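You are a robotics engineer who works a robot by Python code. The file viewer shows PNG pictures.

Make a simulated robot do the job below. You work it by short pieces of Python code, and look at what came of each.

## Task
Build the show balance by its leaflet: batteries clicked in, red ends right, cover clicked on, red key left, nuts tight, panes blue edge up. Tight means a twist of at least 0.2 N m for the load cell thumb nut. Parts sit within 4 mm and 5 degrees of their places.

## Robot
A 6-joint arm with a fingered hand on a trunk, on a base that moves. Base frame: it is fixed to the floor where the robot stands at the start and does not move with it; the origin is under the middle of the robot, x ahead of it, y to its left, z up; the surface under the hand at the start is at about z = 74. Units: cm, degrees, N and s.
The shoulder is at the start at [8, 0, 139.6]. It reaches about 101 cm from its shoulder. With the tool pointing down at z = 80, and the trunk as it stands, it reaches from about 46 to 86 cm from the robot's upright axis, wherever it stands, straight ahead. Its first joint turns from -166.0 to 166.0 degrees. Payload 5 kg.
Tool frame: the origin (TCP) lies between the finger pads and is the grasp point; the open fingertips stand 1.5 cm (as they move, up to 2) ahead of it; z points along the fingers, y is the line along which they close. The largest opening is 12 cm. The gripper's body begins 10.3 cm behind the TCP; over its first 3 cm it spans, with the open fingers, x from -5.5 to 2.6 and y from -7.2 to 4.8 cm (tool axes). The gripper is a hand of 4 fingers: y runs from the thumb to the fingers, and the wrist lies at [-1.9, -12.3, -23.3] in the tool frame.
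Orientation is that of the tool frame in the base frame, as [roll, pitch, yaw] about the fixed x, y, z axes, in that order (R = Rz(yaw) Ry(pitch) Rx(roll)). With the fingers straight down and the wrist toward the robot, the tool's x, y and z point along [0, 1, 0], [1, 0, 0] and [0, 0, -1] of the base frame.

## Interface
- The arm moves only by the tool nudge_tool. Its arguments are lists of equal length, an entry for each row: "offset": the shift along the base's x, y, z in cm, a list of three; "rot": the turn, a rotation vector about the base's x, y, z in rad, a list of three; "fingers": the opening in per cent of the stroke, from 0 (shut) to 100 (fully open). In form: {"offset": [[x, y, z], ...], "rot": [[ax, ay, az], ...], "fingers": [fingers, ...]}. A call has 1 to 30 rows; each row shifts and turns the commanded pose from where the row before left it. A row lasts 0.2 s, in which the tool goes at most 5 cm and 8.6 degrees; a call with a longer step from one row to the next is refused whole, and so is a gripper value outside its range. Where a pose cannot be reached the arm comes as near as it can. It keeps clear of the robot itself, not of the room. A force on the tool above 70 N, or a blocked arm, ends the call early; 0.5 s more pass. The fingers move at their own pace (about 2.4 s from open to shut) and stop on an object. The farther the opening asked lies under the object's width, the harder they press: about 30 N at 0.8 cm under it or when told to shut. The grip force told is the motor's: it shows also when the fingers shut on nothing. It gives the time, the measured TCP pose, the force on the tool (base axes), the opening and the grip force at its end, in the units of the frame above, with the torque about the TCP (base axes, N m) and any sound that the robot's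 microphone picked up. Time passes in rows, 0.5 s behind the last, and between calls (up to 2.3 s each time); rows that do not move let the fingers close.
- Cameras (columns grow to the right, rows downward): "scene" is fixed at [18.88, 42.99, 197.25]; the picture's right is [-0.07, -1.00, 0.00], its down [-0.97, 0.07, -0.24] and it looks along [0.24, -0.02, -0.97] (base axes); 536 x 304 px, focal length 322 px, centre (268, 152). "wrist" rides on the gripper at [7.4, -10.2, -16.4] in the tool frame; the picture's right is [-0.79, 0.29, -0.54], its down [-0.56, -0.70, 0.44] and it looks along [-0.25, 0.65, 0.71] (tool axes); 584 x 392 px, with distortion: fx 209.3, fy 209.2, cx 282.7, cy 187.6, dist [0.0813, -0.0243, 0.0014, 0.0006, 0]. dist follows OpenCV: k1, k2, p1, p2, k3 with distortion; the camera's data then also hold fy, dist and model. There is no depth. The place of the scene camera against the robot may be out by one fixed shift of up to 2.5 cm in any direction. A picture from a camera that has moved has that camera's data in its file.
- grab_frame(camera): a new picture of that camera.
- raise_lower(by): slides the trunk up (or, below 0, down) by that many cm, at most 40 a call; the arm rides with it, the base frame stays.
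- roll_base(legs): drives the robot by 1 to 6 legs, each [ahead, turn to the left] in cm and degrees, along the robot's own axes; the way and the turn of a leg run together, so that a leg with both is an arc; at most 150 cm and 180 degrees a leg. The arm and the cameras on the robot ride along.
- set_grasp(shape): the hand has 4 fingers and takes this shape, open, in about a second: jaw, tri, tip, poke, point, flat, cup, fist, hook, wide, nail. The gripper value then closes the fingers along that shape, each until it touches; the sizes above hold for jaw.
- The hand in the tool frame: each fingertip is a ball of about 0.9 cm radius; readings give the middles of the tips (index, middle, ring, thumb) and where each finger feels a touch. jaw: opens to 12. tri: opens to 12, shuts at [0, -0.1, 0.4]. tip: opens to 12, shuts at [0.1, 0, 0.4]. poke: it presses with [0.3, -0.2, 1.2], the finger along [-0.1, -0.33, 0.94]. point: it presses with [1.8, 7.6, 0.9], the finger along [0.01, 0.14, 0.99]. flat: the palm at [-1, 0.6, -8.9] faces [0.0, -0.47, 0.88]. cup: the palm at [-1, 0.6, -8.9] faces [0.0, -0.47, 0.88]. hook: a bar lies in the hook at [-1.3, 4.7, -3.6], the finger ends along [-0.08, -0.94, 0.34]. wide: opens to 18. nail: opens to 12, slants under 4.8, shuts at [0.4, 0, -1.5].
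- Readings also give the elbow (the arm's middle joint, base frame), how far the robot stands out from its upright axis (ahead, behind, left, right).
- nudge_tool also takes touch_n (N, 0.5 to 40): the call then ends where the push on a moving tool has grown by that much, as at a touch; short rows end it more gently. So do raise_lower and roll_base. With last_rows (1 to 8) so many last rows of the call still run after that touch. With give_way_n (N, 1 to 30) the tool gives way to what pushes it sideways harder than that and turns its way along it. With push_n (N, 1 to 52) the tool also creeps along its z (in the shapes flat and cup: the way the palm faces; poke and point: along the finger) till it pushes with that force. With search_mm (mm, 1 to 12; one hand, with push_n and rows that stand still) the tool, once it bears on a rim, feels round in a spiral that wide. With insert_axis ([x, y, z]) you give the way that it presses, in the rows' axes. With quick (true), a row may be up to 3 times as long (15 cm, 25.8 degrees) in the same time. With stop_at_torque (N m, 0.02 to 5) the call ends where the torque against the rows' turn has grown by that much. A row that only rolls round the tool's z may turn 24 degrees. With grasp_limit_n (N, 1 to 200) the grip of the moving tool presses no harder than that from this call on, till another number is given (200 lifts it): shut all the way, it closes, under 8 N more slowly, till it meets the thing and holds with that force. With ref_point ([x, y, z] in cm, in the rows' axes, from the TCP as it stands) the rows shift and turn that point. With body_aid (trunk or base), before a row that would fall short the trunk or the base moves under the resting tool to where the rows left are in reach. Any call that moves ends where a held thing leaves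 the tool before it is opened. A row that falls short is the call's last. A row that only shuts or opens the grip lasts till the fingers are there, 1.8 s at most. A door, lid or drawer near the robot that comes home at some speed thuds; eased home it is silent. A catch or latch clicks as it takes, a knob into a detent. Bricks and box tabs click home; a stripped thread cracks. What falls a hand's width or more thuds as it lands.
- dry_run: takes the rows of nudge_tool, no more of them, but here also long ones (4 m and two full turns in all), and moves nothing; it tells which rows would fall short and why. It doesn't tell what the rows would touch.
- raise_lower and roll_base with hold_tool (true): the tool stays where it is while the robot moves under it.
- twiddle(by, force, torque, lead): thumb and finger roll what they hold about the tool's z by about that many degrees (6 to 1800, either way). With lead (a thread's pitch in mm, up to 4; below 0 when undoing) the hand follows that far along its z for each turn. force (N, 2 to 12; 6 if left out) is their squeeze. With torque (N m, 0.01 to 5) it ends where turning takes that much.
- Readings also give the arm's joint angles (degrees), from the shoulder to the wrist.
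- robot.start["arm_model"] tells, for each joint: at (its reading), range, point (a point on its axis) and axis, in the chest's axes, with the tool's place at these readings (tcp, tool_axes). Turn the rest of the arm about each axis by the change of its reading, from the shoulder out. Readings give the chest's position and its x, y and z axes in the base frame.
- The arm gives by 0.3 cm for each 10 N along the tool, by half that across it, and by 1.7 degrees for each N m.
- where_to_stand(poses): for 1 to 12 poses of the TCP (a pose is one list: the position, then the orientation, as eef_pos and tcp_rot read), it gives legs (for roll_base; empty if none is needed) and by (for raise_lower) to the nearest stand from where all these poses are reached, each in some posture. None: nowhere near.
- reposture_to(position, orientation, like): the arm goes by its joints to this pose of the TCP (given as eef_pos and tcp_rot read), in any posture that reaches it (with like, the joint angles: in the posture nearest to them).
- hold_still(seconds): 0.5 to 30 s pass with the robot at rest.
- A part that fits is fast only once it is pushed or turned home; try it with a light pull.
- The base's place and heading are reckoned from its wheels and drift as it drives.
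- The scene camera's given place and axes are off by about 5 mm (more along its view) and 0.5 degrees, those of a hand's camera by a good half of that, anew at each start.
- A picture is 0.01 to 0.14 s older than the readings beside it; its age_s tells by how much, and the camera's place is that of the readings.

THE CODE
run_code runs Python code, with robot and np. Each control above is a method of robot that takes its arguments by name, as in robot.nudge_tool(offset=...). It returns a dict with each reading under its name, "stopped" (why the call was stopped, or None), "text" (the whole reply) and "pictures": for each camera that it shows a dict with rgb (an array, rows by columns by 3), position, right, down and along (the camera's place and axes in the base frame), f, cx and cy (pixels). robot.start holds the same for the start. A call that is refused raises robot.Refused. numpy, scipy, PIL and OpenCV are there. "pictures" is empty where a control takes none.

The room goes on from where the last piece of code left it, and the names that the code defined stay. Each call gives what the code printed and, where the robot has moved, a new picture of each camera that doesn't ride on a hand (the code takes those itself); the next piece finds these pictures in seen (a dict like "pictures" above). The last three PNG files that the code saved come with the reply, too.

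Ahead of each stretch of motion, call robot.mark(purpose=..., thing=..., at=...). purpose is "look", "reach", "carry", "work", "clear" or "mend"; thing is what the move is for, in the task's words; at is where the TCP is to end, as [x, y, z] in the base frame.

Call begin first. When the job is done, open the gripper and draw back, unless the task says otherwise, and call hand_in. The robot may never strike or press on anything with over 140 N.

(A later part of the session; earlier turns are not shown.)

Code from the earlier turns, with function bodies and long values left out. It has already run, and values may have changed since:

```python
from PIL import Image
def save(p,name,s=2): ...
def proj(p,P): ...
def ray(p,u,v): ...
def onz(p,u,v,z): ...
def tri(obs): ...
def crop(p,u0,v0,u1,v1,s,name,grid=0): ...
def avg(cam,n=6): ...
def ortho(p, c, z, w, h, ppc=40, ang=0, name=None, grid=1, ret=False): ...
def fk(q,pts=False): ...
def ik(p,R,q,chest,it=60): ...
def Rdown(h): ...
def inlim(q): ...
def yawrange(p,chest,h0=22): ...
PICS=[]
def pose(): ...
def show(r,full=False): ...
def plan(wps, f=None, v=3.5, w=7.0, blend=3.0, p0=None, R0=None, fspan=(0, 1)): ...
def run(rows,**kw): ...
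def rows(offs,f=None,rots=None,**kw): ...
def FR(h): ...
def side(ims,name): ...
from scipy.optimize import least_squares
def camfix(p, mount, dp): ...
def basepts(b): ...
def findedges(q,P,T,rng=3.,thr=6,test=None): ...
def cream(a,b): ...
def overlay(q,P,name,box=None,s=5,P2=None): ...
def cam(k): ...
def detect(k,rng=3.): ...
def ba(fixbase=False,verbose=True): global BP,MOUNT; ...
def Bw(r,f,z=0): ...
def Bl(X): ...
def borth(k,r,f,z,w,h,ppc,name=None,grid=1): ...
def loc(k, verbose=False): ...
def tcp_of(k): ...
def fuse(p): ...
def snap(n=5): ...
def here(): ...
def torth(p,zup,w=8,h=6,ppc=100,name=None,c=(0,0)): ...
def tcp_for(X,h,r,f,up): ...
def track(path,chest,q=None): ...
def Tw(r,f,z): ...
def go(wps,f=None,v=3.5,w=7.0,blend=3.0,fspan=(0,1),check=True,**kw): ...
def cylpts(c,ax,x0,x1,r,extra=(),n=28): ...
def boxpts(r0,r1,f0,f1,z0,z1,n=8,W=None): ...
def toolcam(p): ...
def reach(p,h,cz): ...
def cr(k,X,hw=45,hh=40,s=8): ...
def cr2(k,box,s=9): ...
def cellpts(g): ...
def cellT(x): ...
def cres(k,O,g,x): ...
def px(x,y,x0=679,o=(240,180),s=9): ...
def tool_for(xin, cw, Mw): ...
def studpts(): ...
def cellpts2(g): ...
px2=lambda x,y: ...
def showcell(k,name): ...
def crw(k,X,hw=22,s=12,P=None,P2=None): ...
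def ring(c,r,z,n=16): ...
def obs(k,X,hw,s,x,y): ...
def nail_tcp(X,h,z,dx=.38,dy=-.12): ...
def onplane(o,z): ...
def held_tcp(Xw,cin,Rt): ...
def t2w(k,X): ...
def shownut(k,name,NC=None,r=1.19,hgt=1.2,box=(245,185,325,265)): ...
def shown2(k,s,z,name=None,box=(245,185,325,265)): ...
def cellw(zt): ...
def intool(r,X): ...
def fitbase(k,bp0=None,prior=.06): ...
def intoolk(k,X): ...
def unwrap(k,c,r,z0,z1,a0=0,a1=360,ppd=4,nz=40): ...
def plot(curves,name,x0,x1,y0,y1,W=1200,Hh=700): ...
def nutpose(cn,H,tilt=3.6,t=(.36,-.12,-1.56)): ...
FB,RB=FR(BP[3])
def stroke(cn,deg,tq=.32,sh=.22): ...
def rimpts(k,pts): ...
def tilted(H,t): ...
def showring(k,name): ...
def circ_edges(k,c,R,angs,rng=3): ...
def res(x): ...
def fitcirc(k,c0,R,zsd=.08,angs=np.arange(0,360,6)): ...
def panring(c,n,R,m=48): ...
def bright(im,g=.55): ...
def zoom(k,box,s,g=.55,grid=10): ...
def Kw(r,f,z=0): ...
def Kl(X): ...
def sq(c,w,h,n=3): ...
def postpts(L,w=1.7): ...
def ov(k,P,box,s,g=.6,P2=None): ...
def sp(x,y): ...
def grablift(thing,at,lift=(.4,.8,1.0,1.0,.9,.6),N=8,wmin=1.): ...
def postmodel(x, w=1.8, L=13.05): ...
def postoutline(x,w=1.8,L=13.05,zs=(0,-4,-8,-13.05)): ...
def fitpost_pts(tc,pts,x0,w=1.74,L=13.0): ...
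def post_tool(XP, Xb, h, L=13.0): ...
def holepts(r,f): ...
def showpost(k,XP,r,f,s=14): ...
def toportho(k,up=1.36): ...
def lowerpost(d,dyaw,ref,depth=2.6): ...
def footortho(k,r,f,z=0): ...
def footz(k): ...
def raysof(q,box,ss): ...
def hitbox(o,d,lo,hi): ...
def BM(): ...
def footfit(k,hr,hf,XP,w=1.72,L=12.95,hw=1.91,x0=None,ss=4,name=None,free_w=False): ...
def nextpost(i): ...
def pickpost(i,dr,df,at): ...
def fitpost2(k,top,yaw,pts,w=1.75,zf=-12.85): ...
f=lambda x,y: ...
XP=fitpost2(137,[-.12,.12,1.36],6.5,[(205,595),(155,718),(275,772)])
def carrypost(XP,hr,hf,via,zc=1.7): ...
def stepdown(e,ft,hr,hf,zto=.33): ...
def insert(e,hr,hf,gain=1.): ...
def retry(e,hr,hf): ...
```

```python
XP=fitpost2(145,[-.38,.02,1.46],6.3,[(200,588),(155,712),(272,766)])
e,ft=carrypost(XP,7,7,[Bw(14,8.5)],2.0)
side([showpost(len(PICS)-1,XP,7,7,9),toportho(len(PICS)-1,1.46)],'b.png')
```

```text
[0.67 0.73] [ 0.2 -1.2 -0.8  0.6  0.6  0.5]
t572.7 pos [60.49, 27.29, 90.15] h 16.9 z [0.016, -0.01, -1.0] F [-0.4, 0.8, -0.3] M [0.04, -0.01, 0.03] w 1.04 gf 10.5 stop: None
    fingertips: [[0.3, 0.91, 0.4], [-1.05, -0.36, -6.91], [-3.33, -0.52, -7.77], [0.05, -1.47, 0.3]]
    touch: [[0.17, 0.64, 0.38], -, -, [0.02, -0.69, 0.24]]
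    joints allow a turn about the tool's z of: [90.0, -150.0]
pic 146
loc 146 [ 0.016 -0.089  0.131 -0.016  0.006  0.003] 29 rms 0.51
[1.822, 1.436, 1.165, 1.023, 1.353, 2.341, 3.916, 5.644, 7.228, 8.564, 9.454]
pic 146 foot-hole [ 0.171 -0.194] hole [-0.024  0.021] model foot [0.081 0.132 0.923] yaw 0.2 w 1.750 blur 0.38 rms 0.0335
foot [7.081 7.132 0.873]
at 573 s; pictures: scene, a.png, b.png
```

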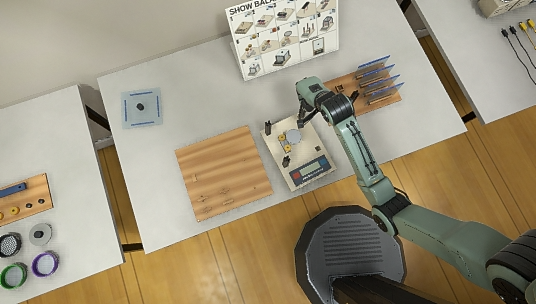

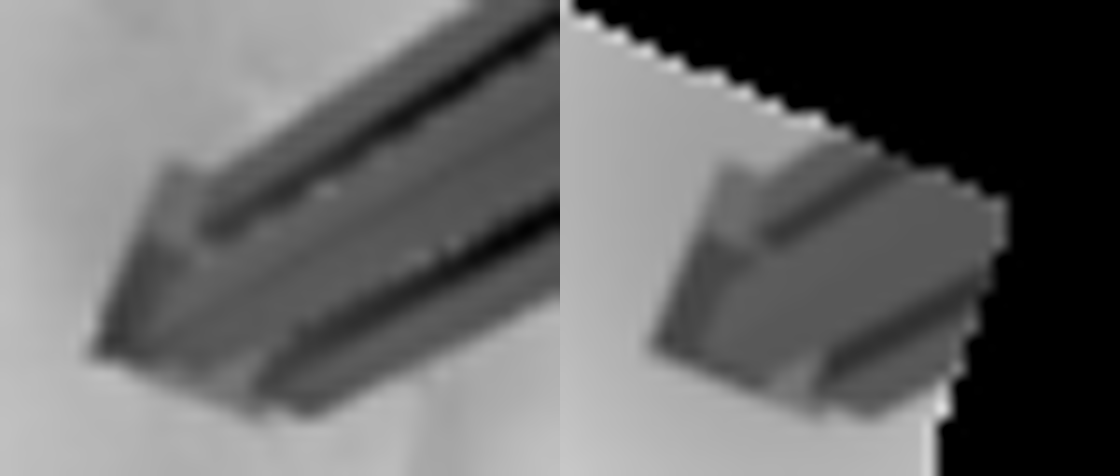

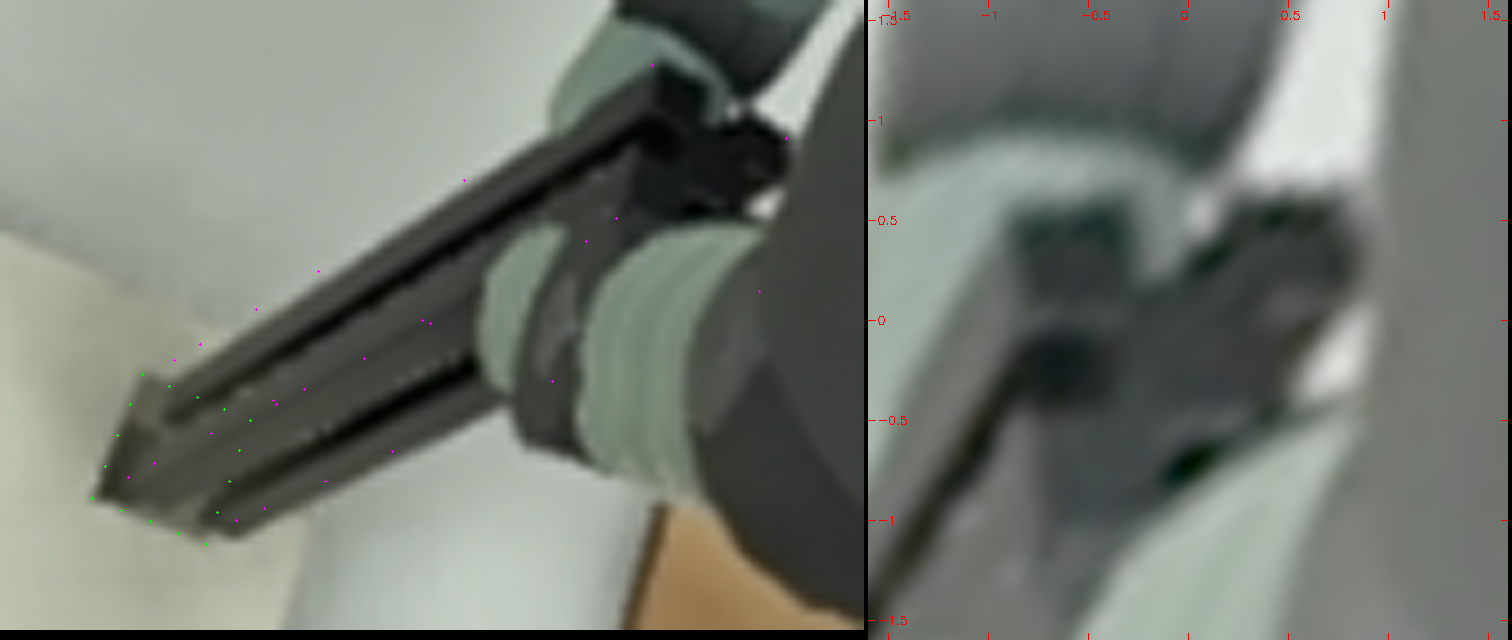

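```python
e,ft=stepdown(e+[.02,0],ft,7,7,.38)
side([showpost(len(PICS)-1,XP,7,7,9),toportho(len(PICS)-1,1.46)],'b.png')
```

```text
t573.6 pos [60.46, 27.4, 89.68] h 16.9 z [0.014, -0.009, -1.0] F [0.8, 1.0, -1.1] M [0.0, -0.01, -0.03] w 1.04 gf 10.2 stop: None
    fingertips: [[0.3, 0.91, 0.4], [-1.05, -0.36, -6.91], [-3.33, -0.52, -7.77], [0.05, -1.47, 0.3]]
    touch: [[0.23, 0.59, 0.42], -, -, [0.07, -0.64, 0.25]]
    joints allow a turn about the tool's z of: [90.0, -150.0]
pic 147
loc 147 [-0.019  0.119  0.069  0.031  0.006 -0.003] 26 rms 0.38
[3.293, 2.086, 1.539, 1.337, 1.315, 1.306, 1.341, 1.479, 1.765, 2.268, 2.973]
pic 147 foot-hole [-0.06  -0.025] hole [-0.042  0.013] model foot [-0.243  0.186  0.336] yaw 0.2 w 1.750 blur 0.43 rms 0.0390
foot [6.757 7.185 0.286]
at 574 s; pictures: scene, a.png, b.png
```

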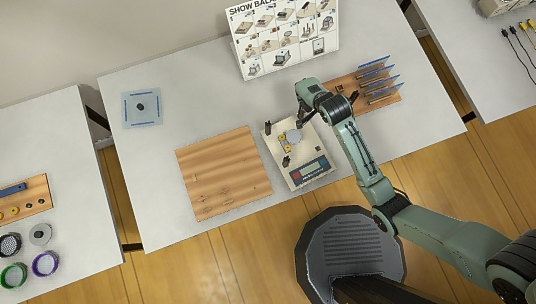

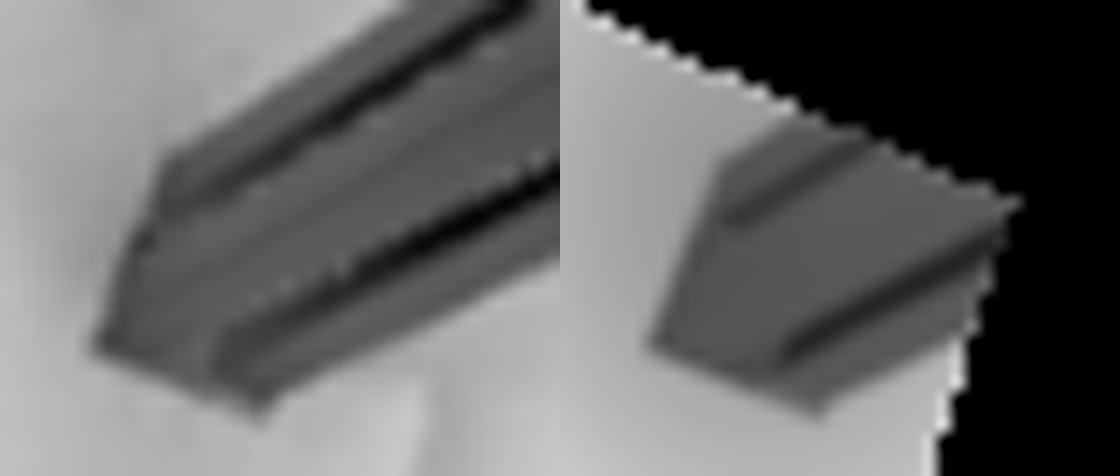

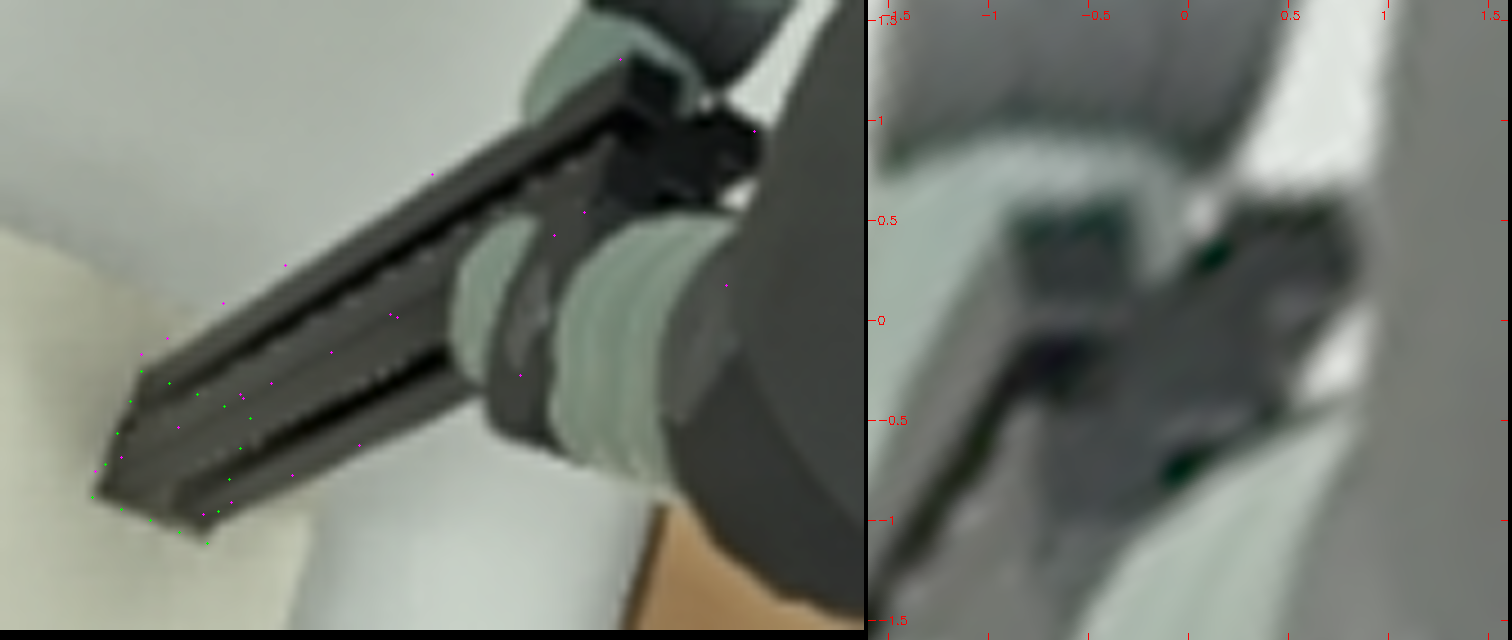

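```python
insert(np.array([-.01,0]),7,7)
```

```text
t577.1 pos [60.42, 27.4, 87.45] h 17.0 z [0.014, -0.009, -1.0] F [-0.4, 1.2, 1.2] M [0.03, 0.0, 0.03] w 0.98 gf 10.0 stop: stopped in row 15: the force on the tool changed by as much as was asked; the commanded pose now lies on the row's line, as far along as the tool got
    fingertips: [[0.3, 0.91, 0.4], [-1.05, -0.36, -6.91], [-3.33, -0.52, -7.77], [-0.05, -1.38, 0.28]]
    touch: [[0.09, 0.53, 0.31], -, -, [0.03, -0.87, -0.04]]
    joints allow a turn about the tool's z of: [130.0, -140.0]
    stopped in row 15: the force on the tool changed by as much as was asked; the commanded pose now lies on the row's line, as far along as the tool got
pic 148
loc 148 [-0.041 -0.035  0.039 -0.007  0.014  0.013] 20 rms 0.24
foot z -1.9439130846227926
foot [ 6.871  7.094 -1.994]
at 577 s; pictures: scene, a.png
```

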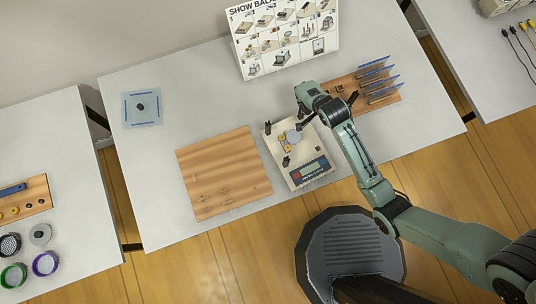

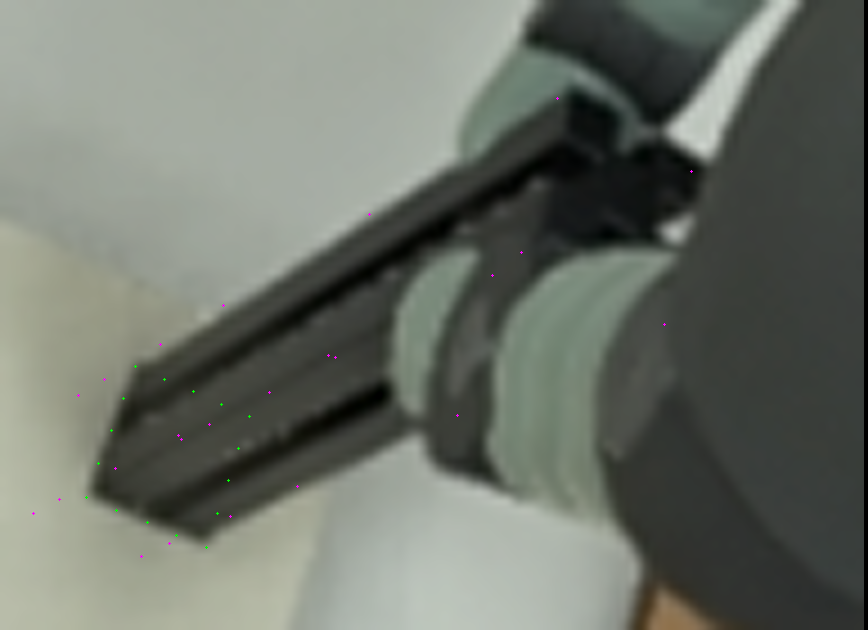

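```python
robot.mark(purpose='work',thing='post',at=(here()[0]-[0,0,.3]).tolist())
r=rows([[0,0,-.12]]*6,touch_n=6)
p=snap(3); k=len(PICS)-1; loc(k); print(footz(k))
def basetop(k,hr,hf,z=10.85,size=3.2,ppc=140):
    q=dict(cam(k)); q['rgb']=bright(q['rgb'],.45); return borth(q,hr,hf,z,size,size,ppc,None,.5)
side([basetop(134,-7,7),basetop(142,-7,-7),basetop(k,7,7)],'a.png')
```

```text
t578.7 pos [60.38, 27.4, 87.45] h 16.9 z [0.018, -0.005, -1.0] F [-1.5, -0.5, 2.0] M [0.0, 0.02, 0.07] w 0.9 gf 10.1 stop: stopped in row 6: the force on the tool changed by as much as was asked; the commanded pose now lies on the row's line, as far along as the tool got
    fingertips: [[0.17, 0.97, 0.41], [-1.05, -0.36, -6.91], [-3.33, -0.52, -7.77], [0.01, -1.61, 0.27]]
    touch: [[0.11, 0.65, 0.42], -, -, [-0.02, -1.13, 0.35]]
    joints allow a turn about the tool's z of: [130.0, -140.0]
    stopped in row 6: the force on the tool changed by as much as was asked; the commanded pose now lies on the row's line, as far along as the tool got
pic 149
loc 149 [ 0.033 -0.008  0.039  0.001 -0.009 -0.011] 20 rms 0.33
-1.9107825014728093
at 579 s; pictures: scene, a.png
```

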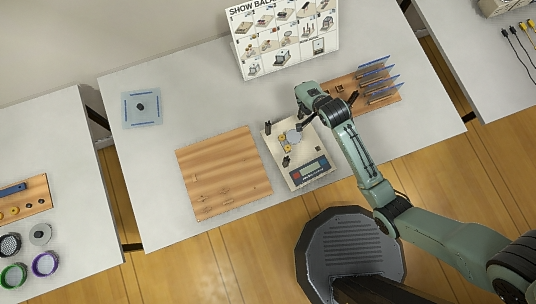

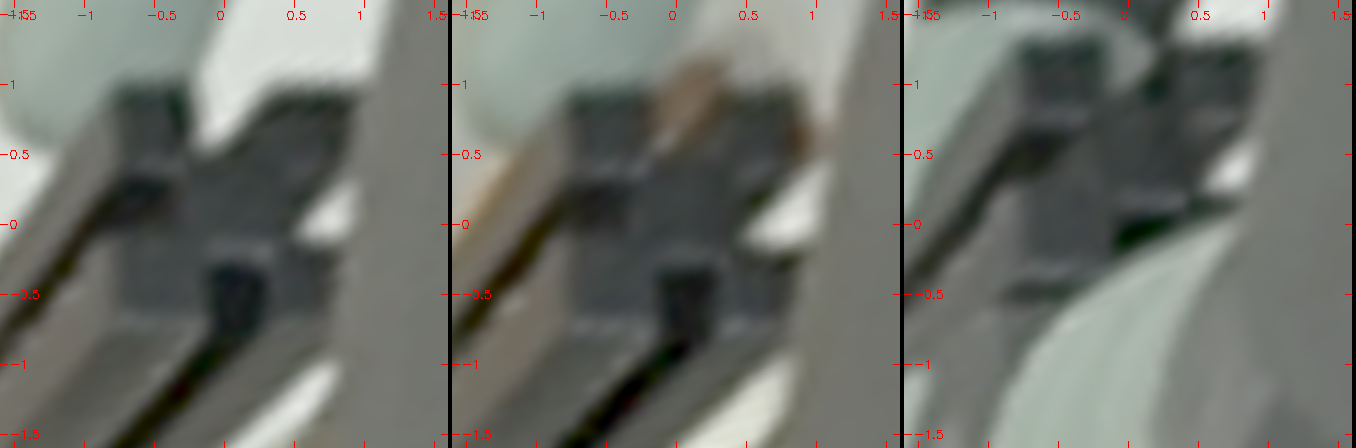

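```python
k=nextpost(1)
side([np.array(Image.open('a.png')),basetop(k,7,7,11.0),basetop(134,-7,7,11.0)],'a.png')
```

```text
t580.2 pos [60.44, 27.44, 87.28] h 16.9 z [0.018, -0.005, -1.0] F [0.2, 0.1, 0.3] M [0.0, 0.02, 0.02] w 3.42 gf 0.0 stop: None
    mean force: [-0.6, -0.3, 0.88]
    fingertips: [[0.05, 2.55, 0.51], [-1.12, -0.44, -5.69], [-3.28, -0.84, -6.66], [-0.01, -2.61, 0.28]]
    joints allow a turn about the tool's z of: [130.0, -140.0]
pic 150
loc 150 [-0.033  0.053  0.079  0.016  0.007  0.006] 19 rms 0.43
t582.4 pos [64.54, 7.08, 90.05] h 12.2 z [-0.003, -0.004, -1.0] F [0.2, 0.3, 0.4] M [0.01, 0.0, 0.0] w 3.41 gf 0.0 stop: None
    fingertips: [[0.05, 2.55, 0.51], [-1.05, -0.35, -5.55], [-3.28, -0.84, -6.66], [-0.01, -2.61, 0.28]]
    joints allow a turn about the tool's z of: [100.0, -110.0]
pic 151
at 582 s; pictures: scene, a.png
```

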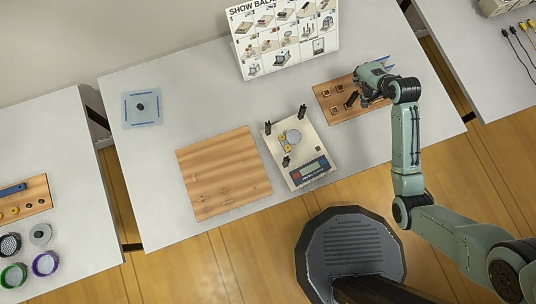

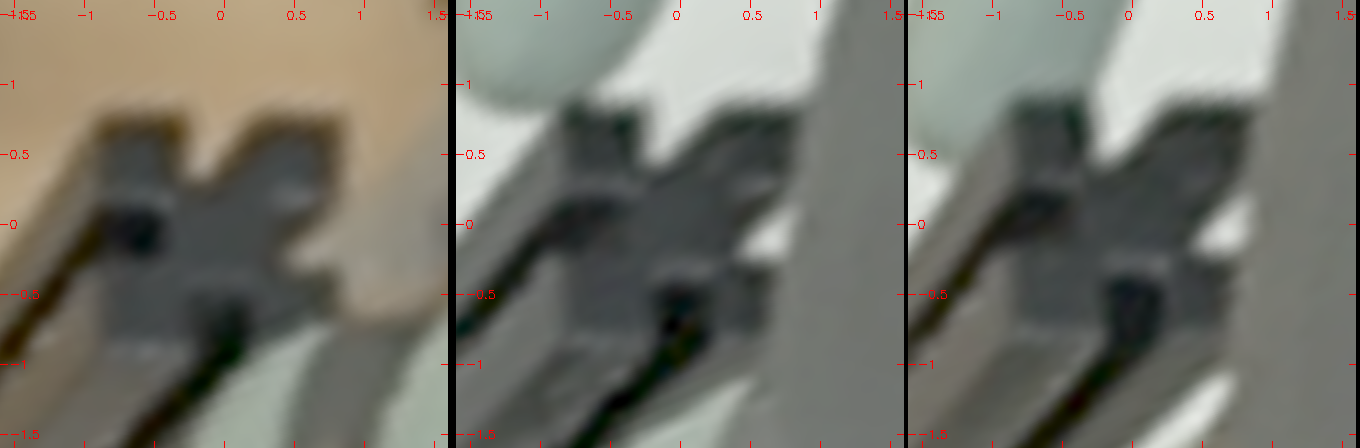

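```python
pickpost(1,-.02,-.05,Bw(7,-7,9.5))
```

```text
t583.8 pos [64.49, 7.42, 86.51] h 11.7 z [-0.001, 0.005, -1.0] F [-0.7, 0.2, 0.6] M [0.04, 0.01, 0.0] w 3.41 gf 0.1 stop: None
    fingertips: [[0.05, 2.55, 0.51], [-1.05, -0.35, -5.55], [-3.28, -0.84, -6.66], [-0.01, -2.61, 0.28]]
    joints allow a turn about the tool's z of: [110.0, -140.0]
pic 152
[-0.051 -0.141 -1.389]
t585.7 pos [64.49, 7.42, 86.51] h 11.7 z [0.001, 0.005, -1.0] F [0.2, 0.0, -0.4] M [0.03, 0.0, -0.02] w 1.31 gf 9.2 stop: None
    mean force: [0.02, -0.02, 0.04]
    fingertips: [[0.2, 1.13, 0.35], [-1.11, -0.44, -6.4], [-3.31, -0.8, -7.27], [-0.04, -1.45, 0.28]]
    touch: [[0.22, 0.6, 0.29], -, -, [0.13, -0.78, 0.08]]
    joints allow a turn about the tool's z of: [110.0, -140.0]
t587.3 pos [64.45, 7.45, 91.42] h 11.6 z [0.001, 0.005, -1.0] F [-0.6, 0.6, -0.8] M [0.02, 0.03, -0.02] w 0.93 gf 10.2 stop: None
    fingertips: [[0.32, 1.04, 0.4], [-1.06, -0.34, -6.91], [-3.28, -0.43, -7.81], [-0.09, -1.33, 0.28]]
    touch: [[0.19, 0.7, 0.34], -, -, [-0.02, -0.53, 0.11]]
    joints allow a turn about the tool's z of: [100.0, -100.0]
pic 153
at 587 s; pictures: scene, a.png, b.png
```

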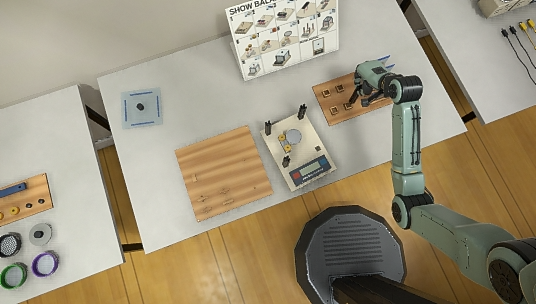

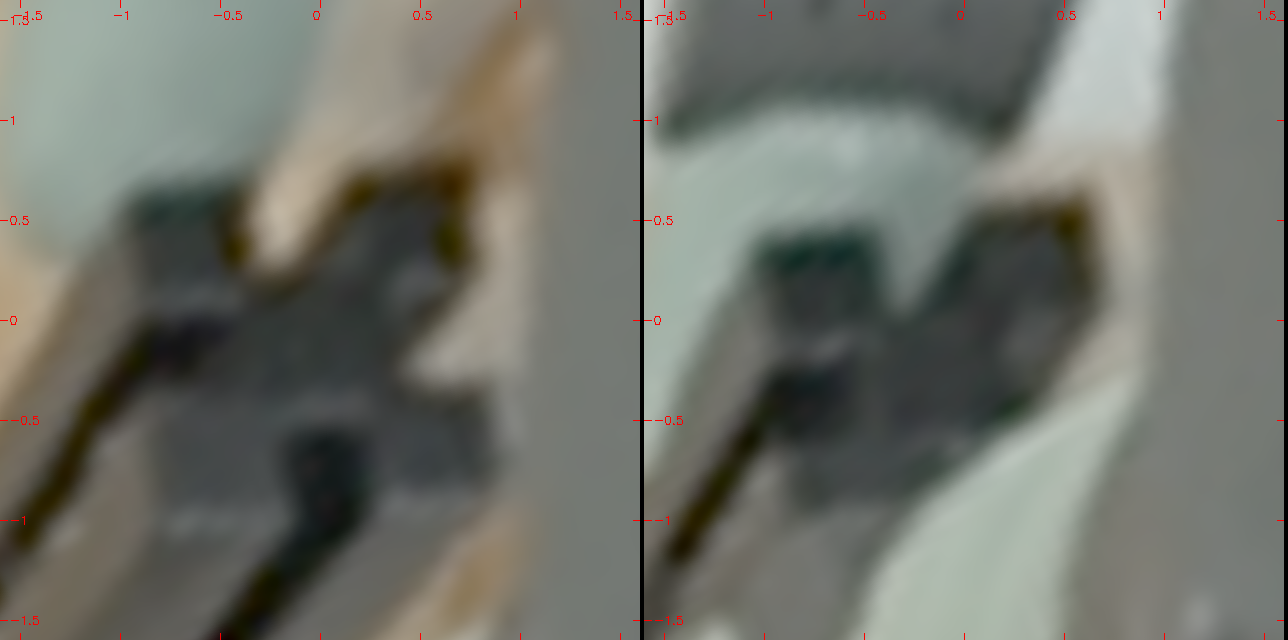

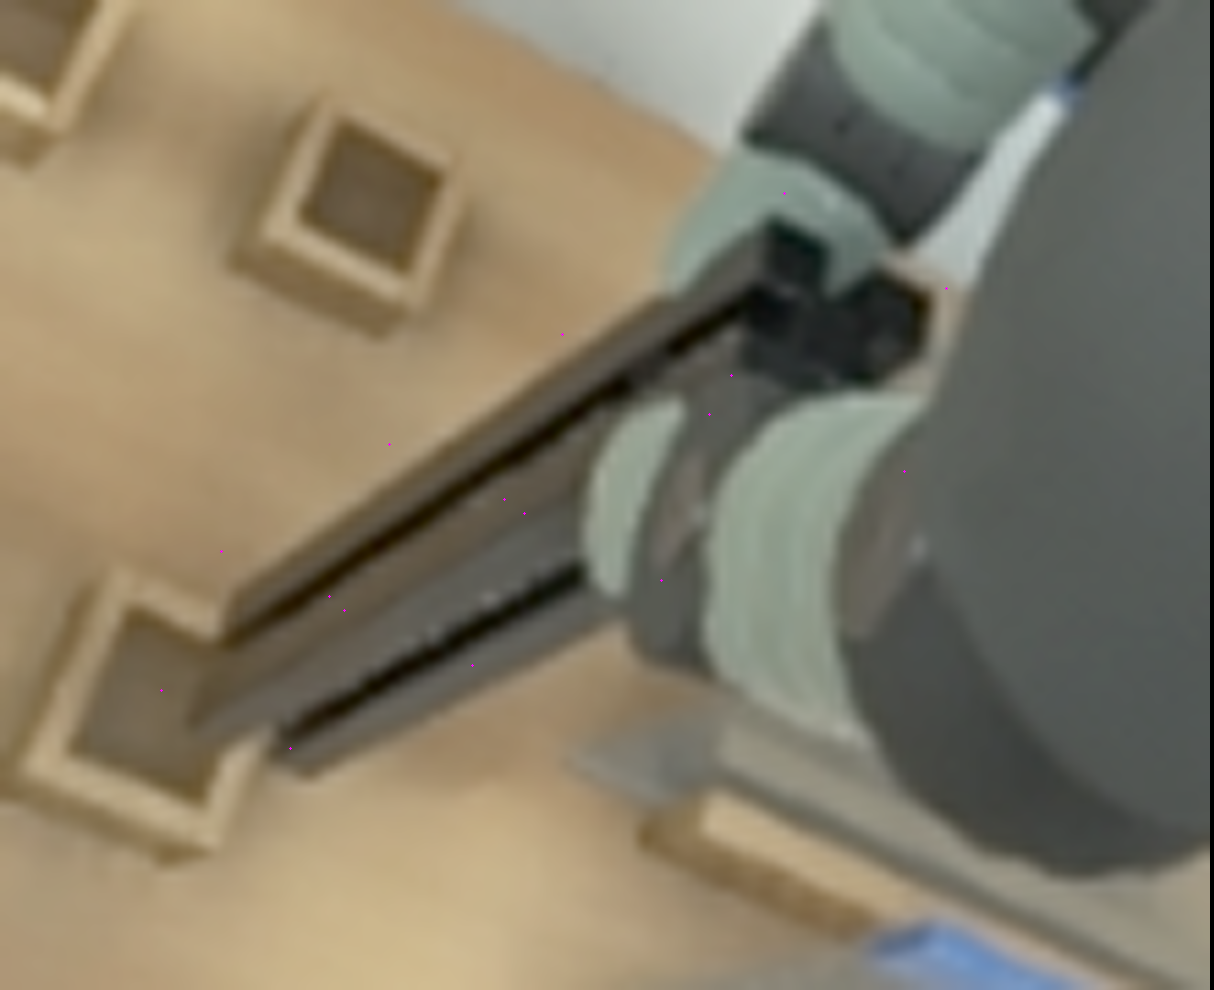

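```python
XP=fitpost2(153,[-.32,.09,1.36],6.8,[(228,598),(187,727),(305,778)])
e,ft=carrypost(XP,7,-7,[Bw(14,-5)],2.0)
side([showpost(len(PICS)-1,XP,7,-7,9),toportho(len(PICS)-1,1.36)],'b.png')
```

```text
[-1.57  0.62] [ 0.3 -0.9 -0.8  0.5  0.6  0.4]
t589.8 pos [47.18, 21.7, 90.2] h 16.4 z [-0.002, 0.025, -1.0] F [-1.0, 1.3, -1.0] M [0.0, 0.0, -0.01] w 0.87 gf 9.9 stop: None
    fingertips: [[0.32, 1.04, 0.4], [-1.06, -0.34, -6.91], [-3.28, -0.43, -7.81], [-0.04, -1.27, 0.25]]
    touch: [[0.2, 0.7, 0.43], -, -, [0.08, -0.6, 0.27]]
    joints allow a turn about the tool's z of: [60.0, -90.0]
pic 154
loc 154 [ 0.004 -0.115  0.129 -0.016 -0.008 -0.064] 50 rms 0.55
[5.1, 4.246, 3.38, 2.798, 2.528, 2.384, 2.458, 2.904, 3.806, 4.959, 6.007]
pic 154 foot-hole [ 0.089 -0.23 ] hole [-0.057 -0.003] model foot [ 0.017 -0.229  0.81 ] yaw 0.1 w 1.750 blur 0.54 rms 0.0464
foot [ 7.017 -7.229  0.76 ]
at 590 s; pictures: scene, a.png, b.png
```

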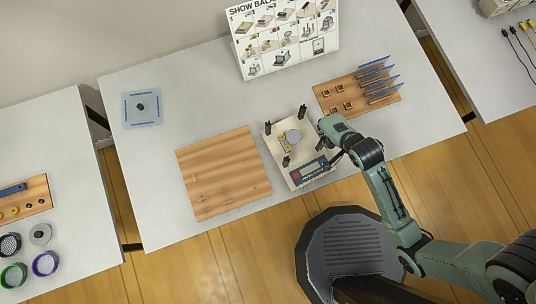

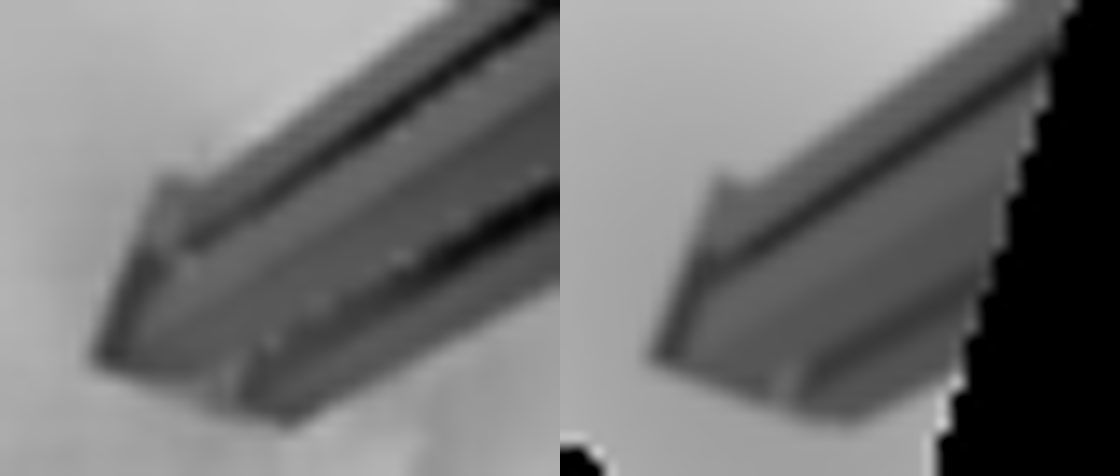

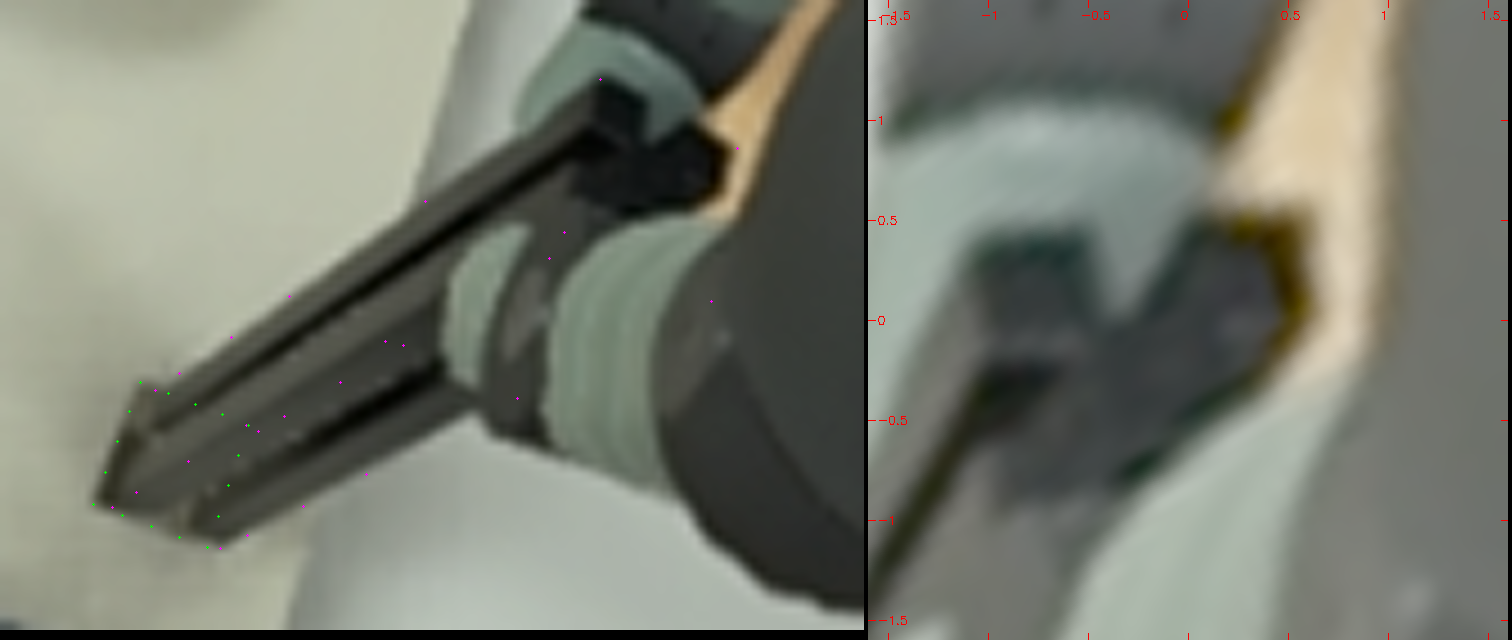

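```python
e,ft=stepdown(np.array([.12,-.19]),ft,7,-7,.36)
```

```text
t590.5 pos [47.55, 21.76, 90.07] h 16.3 z [0.002, 0.026, -1.0] F [-0.6, 0.1, 1.4] M [0.01, 0.01, 0.04] w 0.87 gf 10.4 stop: None
    fingertips: [[0.32, 1.04, 0.4], [-1.06, -0.34, -6.91], [-3.28, -0.43, -7.81], [-0.04, -1.27, 0.25]]
    touch: [[0.2, 0.69, 0.43], -, -, [0.16, -0.64, 0.16]]
    joints allow a turn about the tool's z of: [70.0, -90.0]
pic 155
loc 155 [-0.076  0.001  0.005  0.001 -0.006 -0.024] 50 rms 0.32
[3.586, 3.368, 3.172, 2.983, 2.726, 2.658, 2.867, 3.349, 4.22, 5.393, 6.641]
pic 155 foot-hole [ 0.009 -0.012] hole [-0.048  0.012] model foot [-0.056  0.054  0.583] yaw 0.1 w 1.750 blur 0.52 rms 0.0494
at 591 s; pictures: scene, a.png
```

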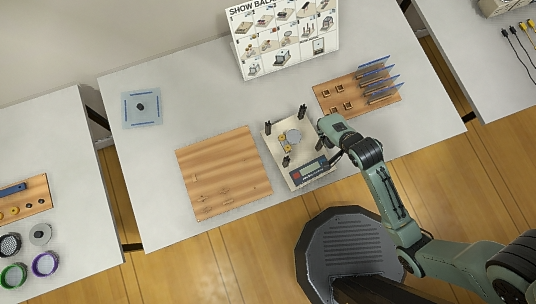

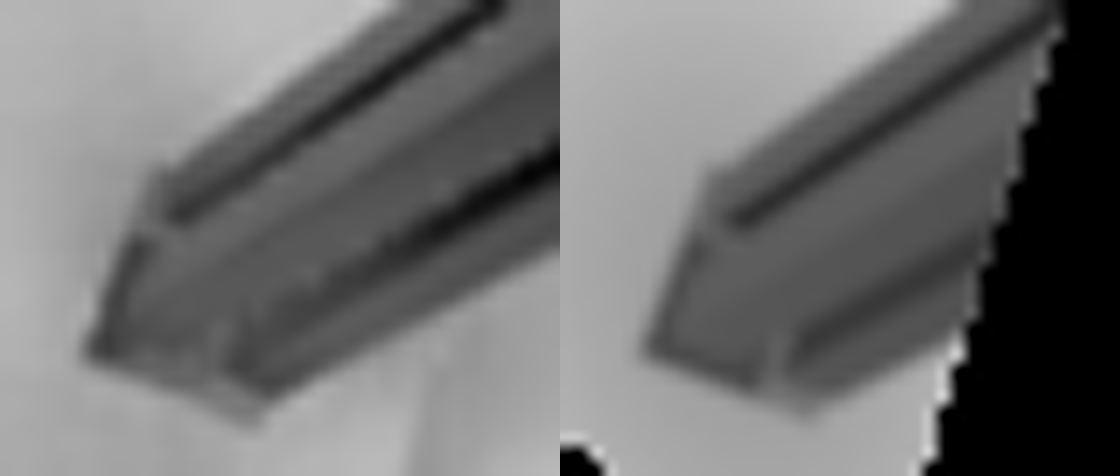

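```python
insert(np.array([.035,.01]),7,-7)
```

```text
t591.8 pos [47.56, 21.81, 90.06] h 16.3 z [-0.0, 0.025, -1.0] F [0.9, -0.2, 1.1] M [0.01, -0.02, 0.0] w 0.86 gf 9.9 stop: stopped in row 4: the force on the tool changed by as much as was asked; the commanded pose now lies on the row's line, as far along as the tool got
    fingertips: [[0.29, 0.95, 0.36], [-1.06, -0.34, -6.91], [-3.28, -0.43, -7.81], [-0.04, -1.27, 0.25]]
    touch: [[0.36, 0.68, 0.42], -, -, [0.1, -0.6, 0.22]]
    joints allow a turn about the tool's z of: [70.0, -90.0]
    stopped in row 4: the force on the tool changed by as much as was asked; the commanded pose now lies on the row's line, as far along as the tool got
pic 156
loc 156 [-0.06   0.01  -0.03   0.005 -0.003 -0.024] 46 rms 0.36
foot z 0.5340559076590097
[3.169, 2.702, 2.534, 2.402, 2.237, 2.062, 2.061, 2.281, 2.825, 3.775, 5.025]
pic 156 foot-hole [0.032 0.052] hole [-0.046  0.018] model foot [-0.102  0.077  0.534] yaw 0.1 w 1.750 blur 0.47 rms 0.0434
at 592 s; pictures: scene, a.png
```

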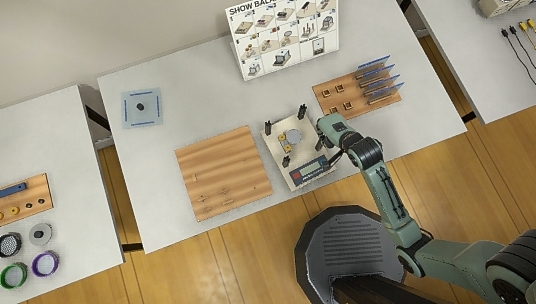

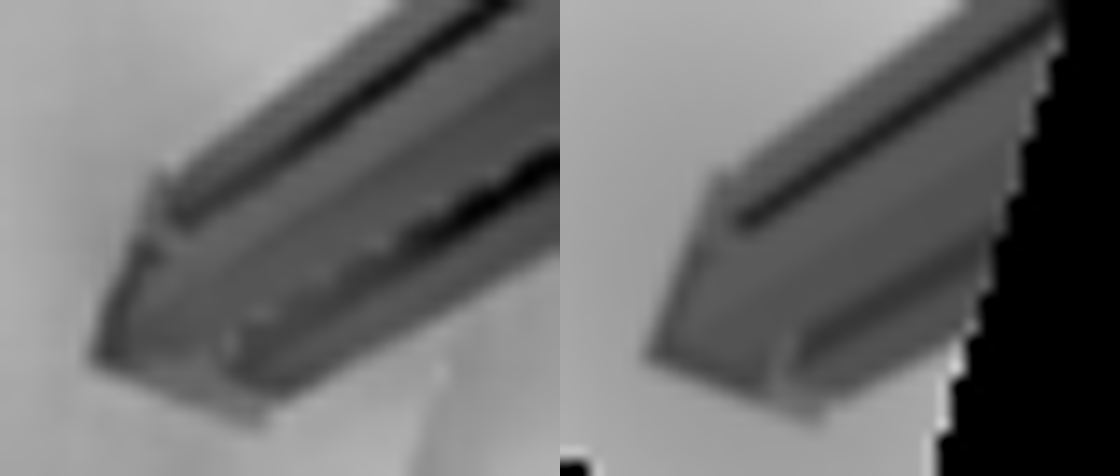

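```python
side([toportho(153,.9),toportho(154,.85),toportho(156,.85)],'b.png')
XP2=XP.copy(); XP2[:3]=[-.1,.0,.85]; 
c,M=postmodel(XP); f0=c+M@np.array([0,0,-12.95]); tc=toolcam(PICS[156]); f1=tc['position']+(f0-tc['position'])*((tc['position'][2]-f0[2]+.51)/(tc['position'][2]-f0[2]))
s=least_squares(lambda t:(lambda cm:(cm[0]+cm[1]@np.array([0,0,-12.95])-f1)[:2])(postmodel(np.r_[XP2[:4],t])),[0,0]); XP2[4:]=s.x; print(XP2)
XP=XP2
for k in (154,155,156): footfit(k,7,-7,XP,name='a.png')
```

```text
[-0.1    0.     0.85   6.8   -1.788  0.819]
[4.402, 3.532, 2.867, 2.38, 2.222, 2.211, 2.394, 2.941, 3.857, 5.016, 6.091]
pic 154 foot-hole [ 0.222 -0.1  ] hole [-0.055  0.   ] model foot [ 0.162 -0.067  0.3  ] yaw 0.1 w 1.750 blur 0.49 rms 0.0449
[3.066, 2.943, 2.799, 2.668, 2.489, 2.553, 2.883, 3.523, 4.484, 5.681, 6.901]
pic 155 foot-hole [0.152 0.13 ] hole [-0.047  0.012] model foot [0.09  0.218 0.073] yaw 0.1 w 1.750 blur 0.45 rms 0.0482
[2.518, 2.282, 2.191, 2.093, 2.0, 1.924, 2.026, 2.4, 3.01, 4.053, 5.344]
pic 156 foot-hole [0.149 0.165] hole [-0.045  0.014] model foot [0.044 0.24  0.024] yaw 0.1 w 1.750 blur 0.43 rms 0.0422
at 592 s; pictures: b.png, a.png
```

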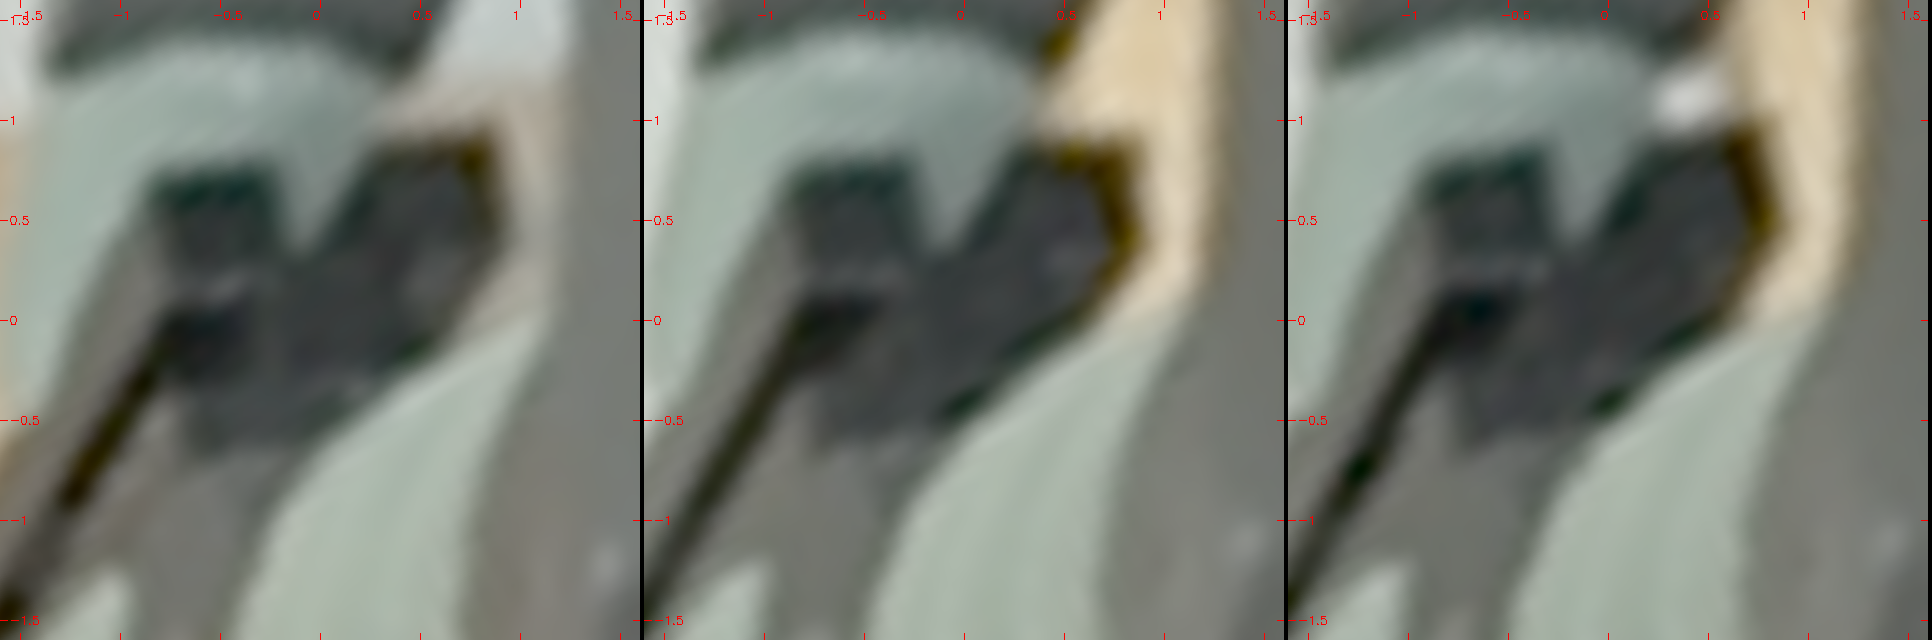

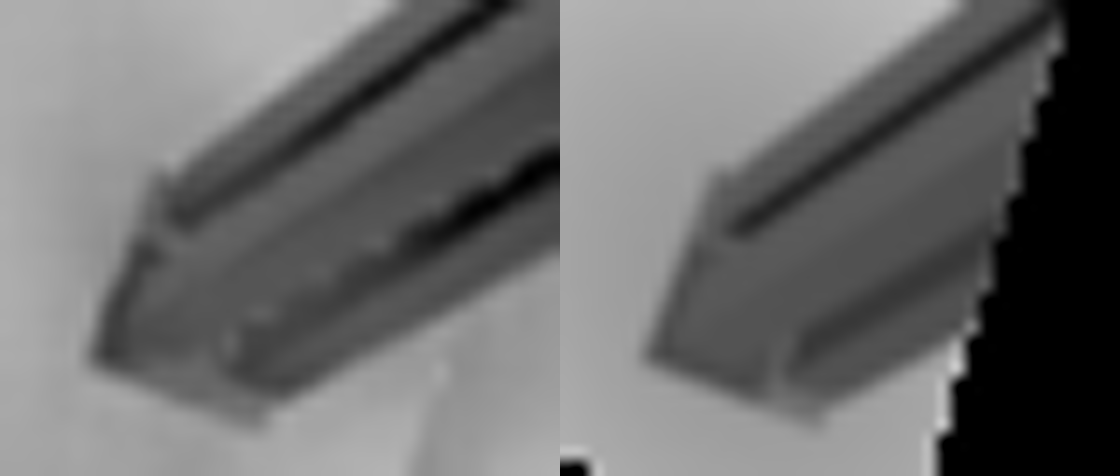

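```python
d=-.16*RB-.17*FB
offs=[[0,0,.35],d,[0,0,-.15]]+[[0,0,-.12]]*4+[[0,0,-.3]]*5+[[0,0,-.12]]*7
r=rows(offs,touch_n=4)
p=snap(); k=len(PICS)-1; loc(k); z=footz(k); print('foot z',z)
if z>-.5: footfit(k,7,-7,XP,name='a.png')
else: side([showpost(k,XP,7,-7,9)],'a.png')
```

```text
t593.9 pos [47.27, 21.9, 90.0] h 16.3 z [-0.0, 0.025, -1.0] F [-0.5, -0.5, 0.5] M [-0.04, -0.04, -0.02] w 0.95 gf 9.9 stop: stopped in row 8: the force on the tool changed by as much as was asked; the commanded pose now lies on the row's line, as far along as the tool got
    fingertips: [[0.29, 1.07, 0.41], [-1.06, -0.34, -6.91], [-3.28, -0.43, -7.81], [0.01, -1.27, 0.33]]
    touch: [[0.31, 0.78, 0.42], -, -, [0.14, -0.59, 0.09]]
    joints allow a turn about the tool's z of: [60.0, -90.0]
    stopped in row 8: the force on the tool changed by as much as was asked; the commanded pose now lies on the row's line, as far along as the tool got
pic 157
loc 157 [ 0.085  0.03   0.029  0.007 -0.053  0.036] 47 rms 0.44
foot z -0.04194931667912272
[5.837, 5.759, 5.55, 5.458, 5.348, 5.358, 5.464, 5.786, 6.185, 6.74, 7.37]
pic 157 foot-hole [-0.024 -0.072] hole [-0.146 -0.298] model foot [-0.171  0.13  -0.042] yaw 0.1 w 1.750 blur 0.54 rms 0.0598
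at 594 s; pictures: scene, a.png
```

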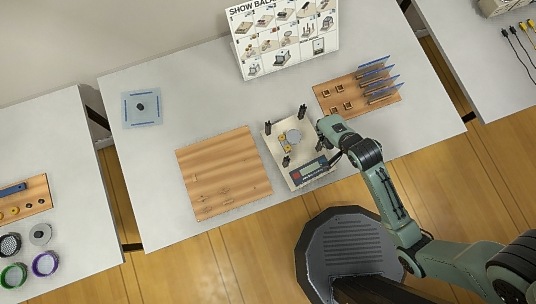

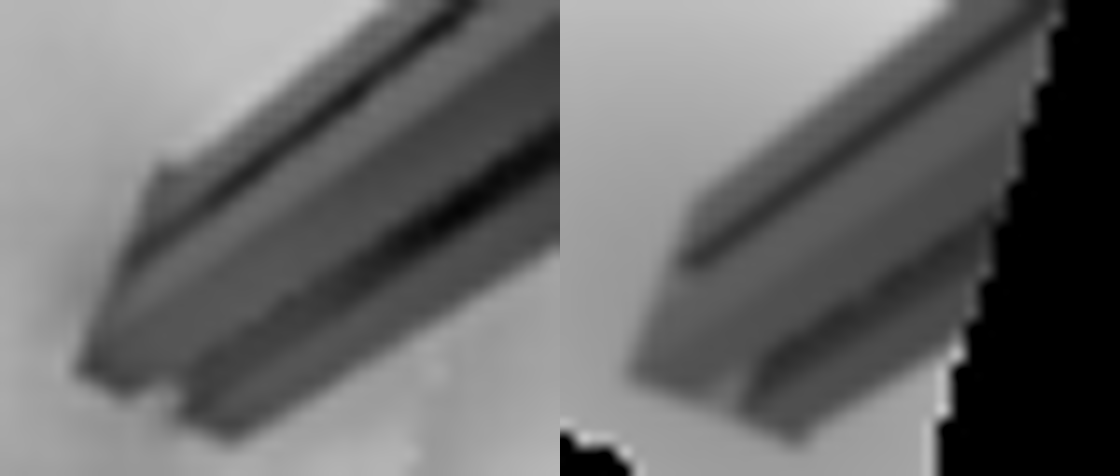

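```python
robot.mark(purpose='mend',thing='post',at=(here()[0]-[0,0,2]).tolist())
d=.125*RB+.385*FB
r=rows([[0,0,.3],d*.5+[0,0,.3],d*.5,[0,0,-.15]])
p=snap(7); k=len(PICS)-1; loc(k); e,ft=footfit(k,7,-7,XP,name='a.png',x0=np.array([-.05,0]))
side([toportho(157,.85),toportho(k,.85)],'b.png')
```

```text
t594.9 pos [47.56, 22.1, 90.31] h 16.3 z [-0.0, 0.025, -1.0] F [0.7, 1.1, -0.3] M [0.0, 0.0, 0.01] w 0.95 gf 9.6 stop: None
    fingertips: [[0.29, 1.07, 0.41], [-1.06, -0.34, -6.91], [-3.28, -0.43, -7.81], [0.01, -1.27, 0.33]]
    touch: [[0.18, 0.8, 0.42], -, -, [0.11, -0.57, 0.12]]
    joints allow a turn about the tool's z of: [60.0, -90.0]
pic 158
loc 158 [ 0.013  0.022  0.148  0.017 -0.033  0.045] 46 rms 0.50
[3.957, 3.252, 2.762, 2.659, 2.596, 2.645, 2.885, 3.275, 3.85, 4.602, 5.527]
pic 158 foot-hole [-0.001 -0.162] hole [-0.076 -0.002] model foot [-0.036  0.408  0.422] yaw 0.2 w 1.750 blur 0.54 rms 0.0481
at 595 s; pictures: scene, a.png, b.png
```

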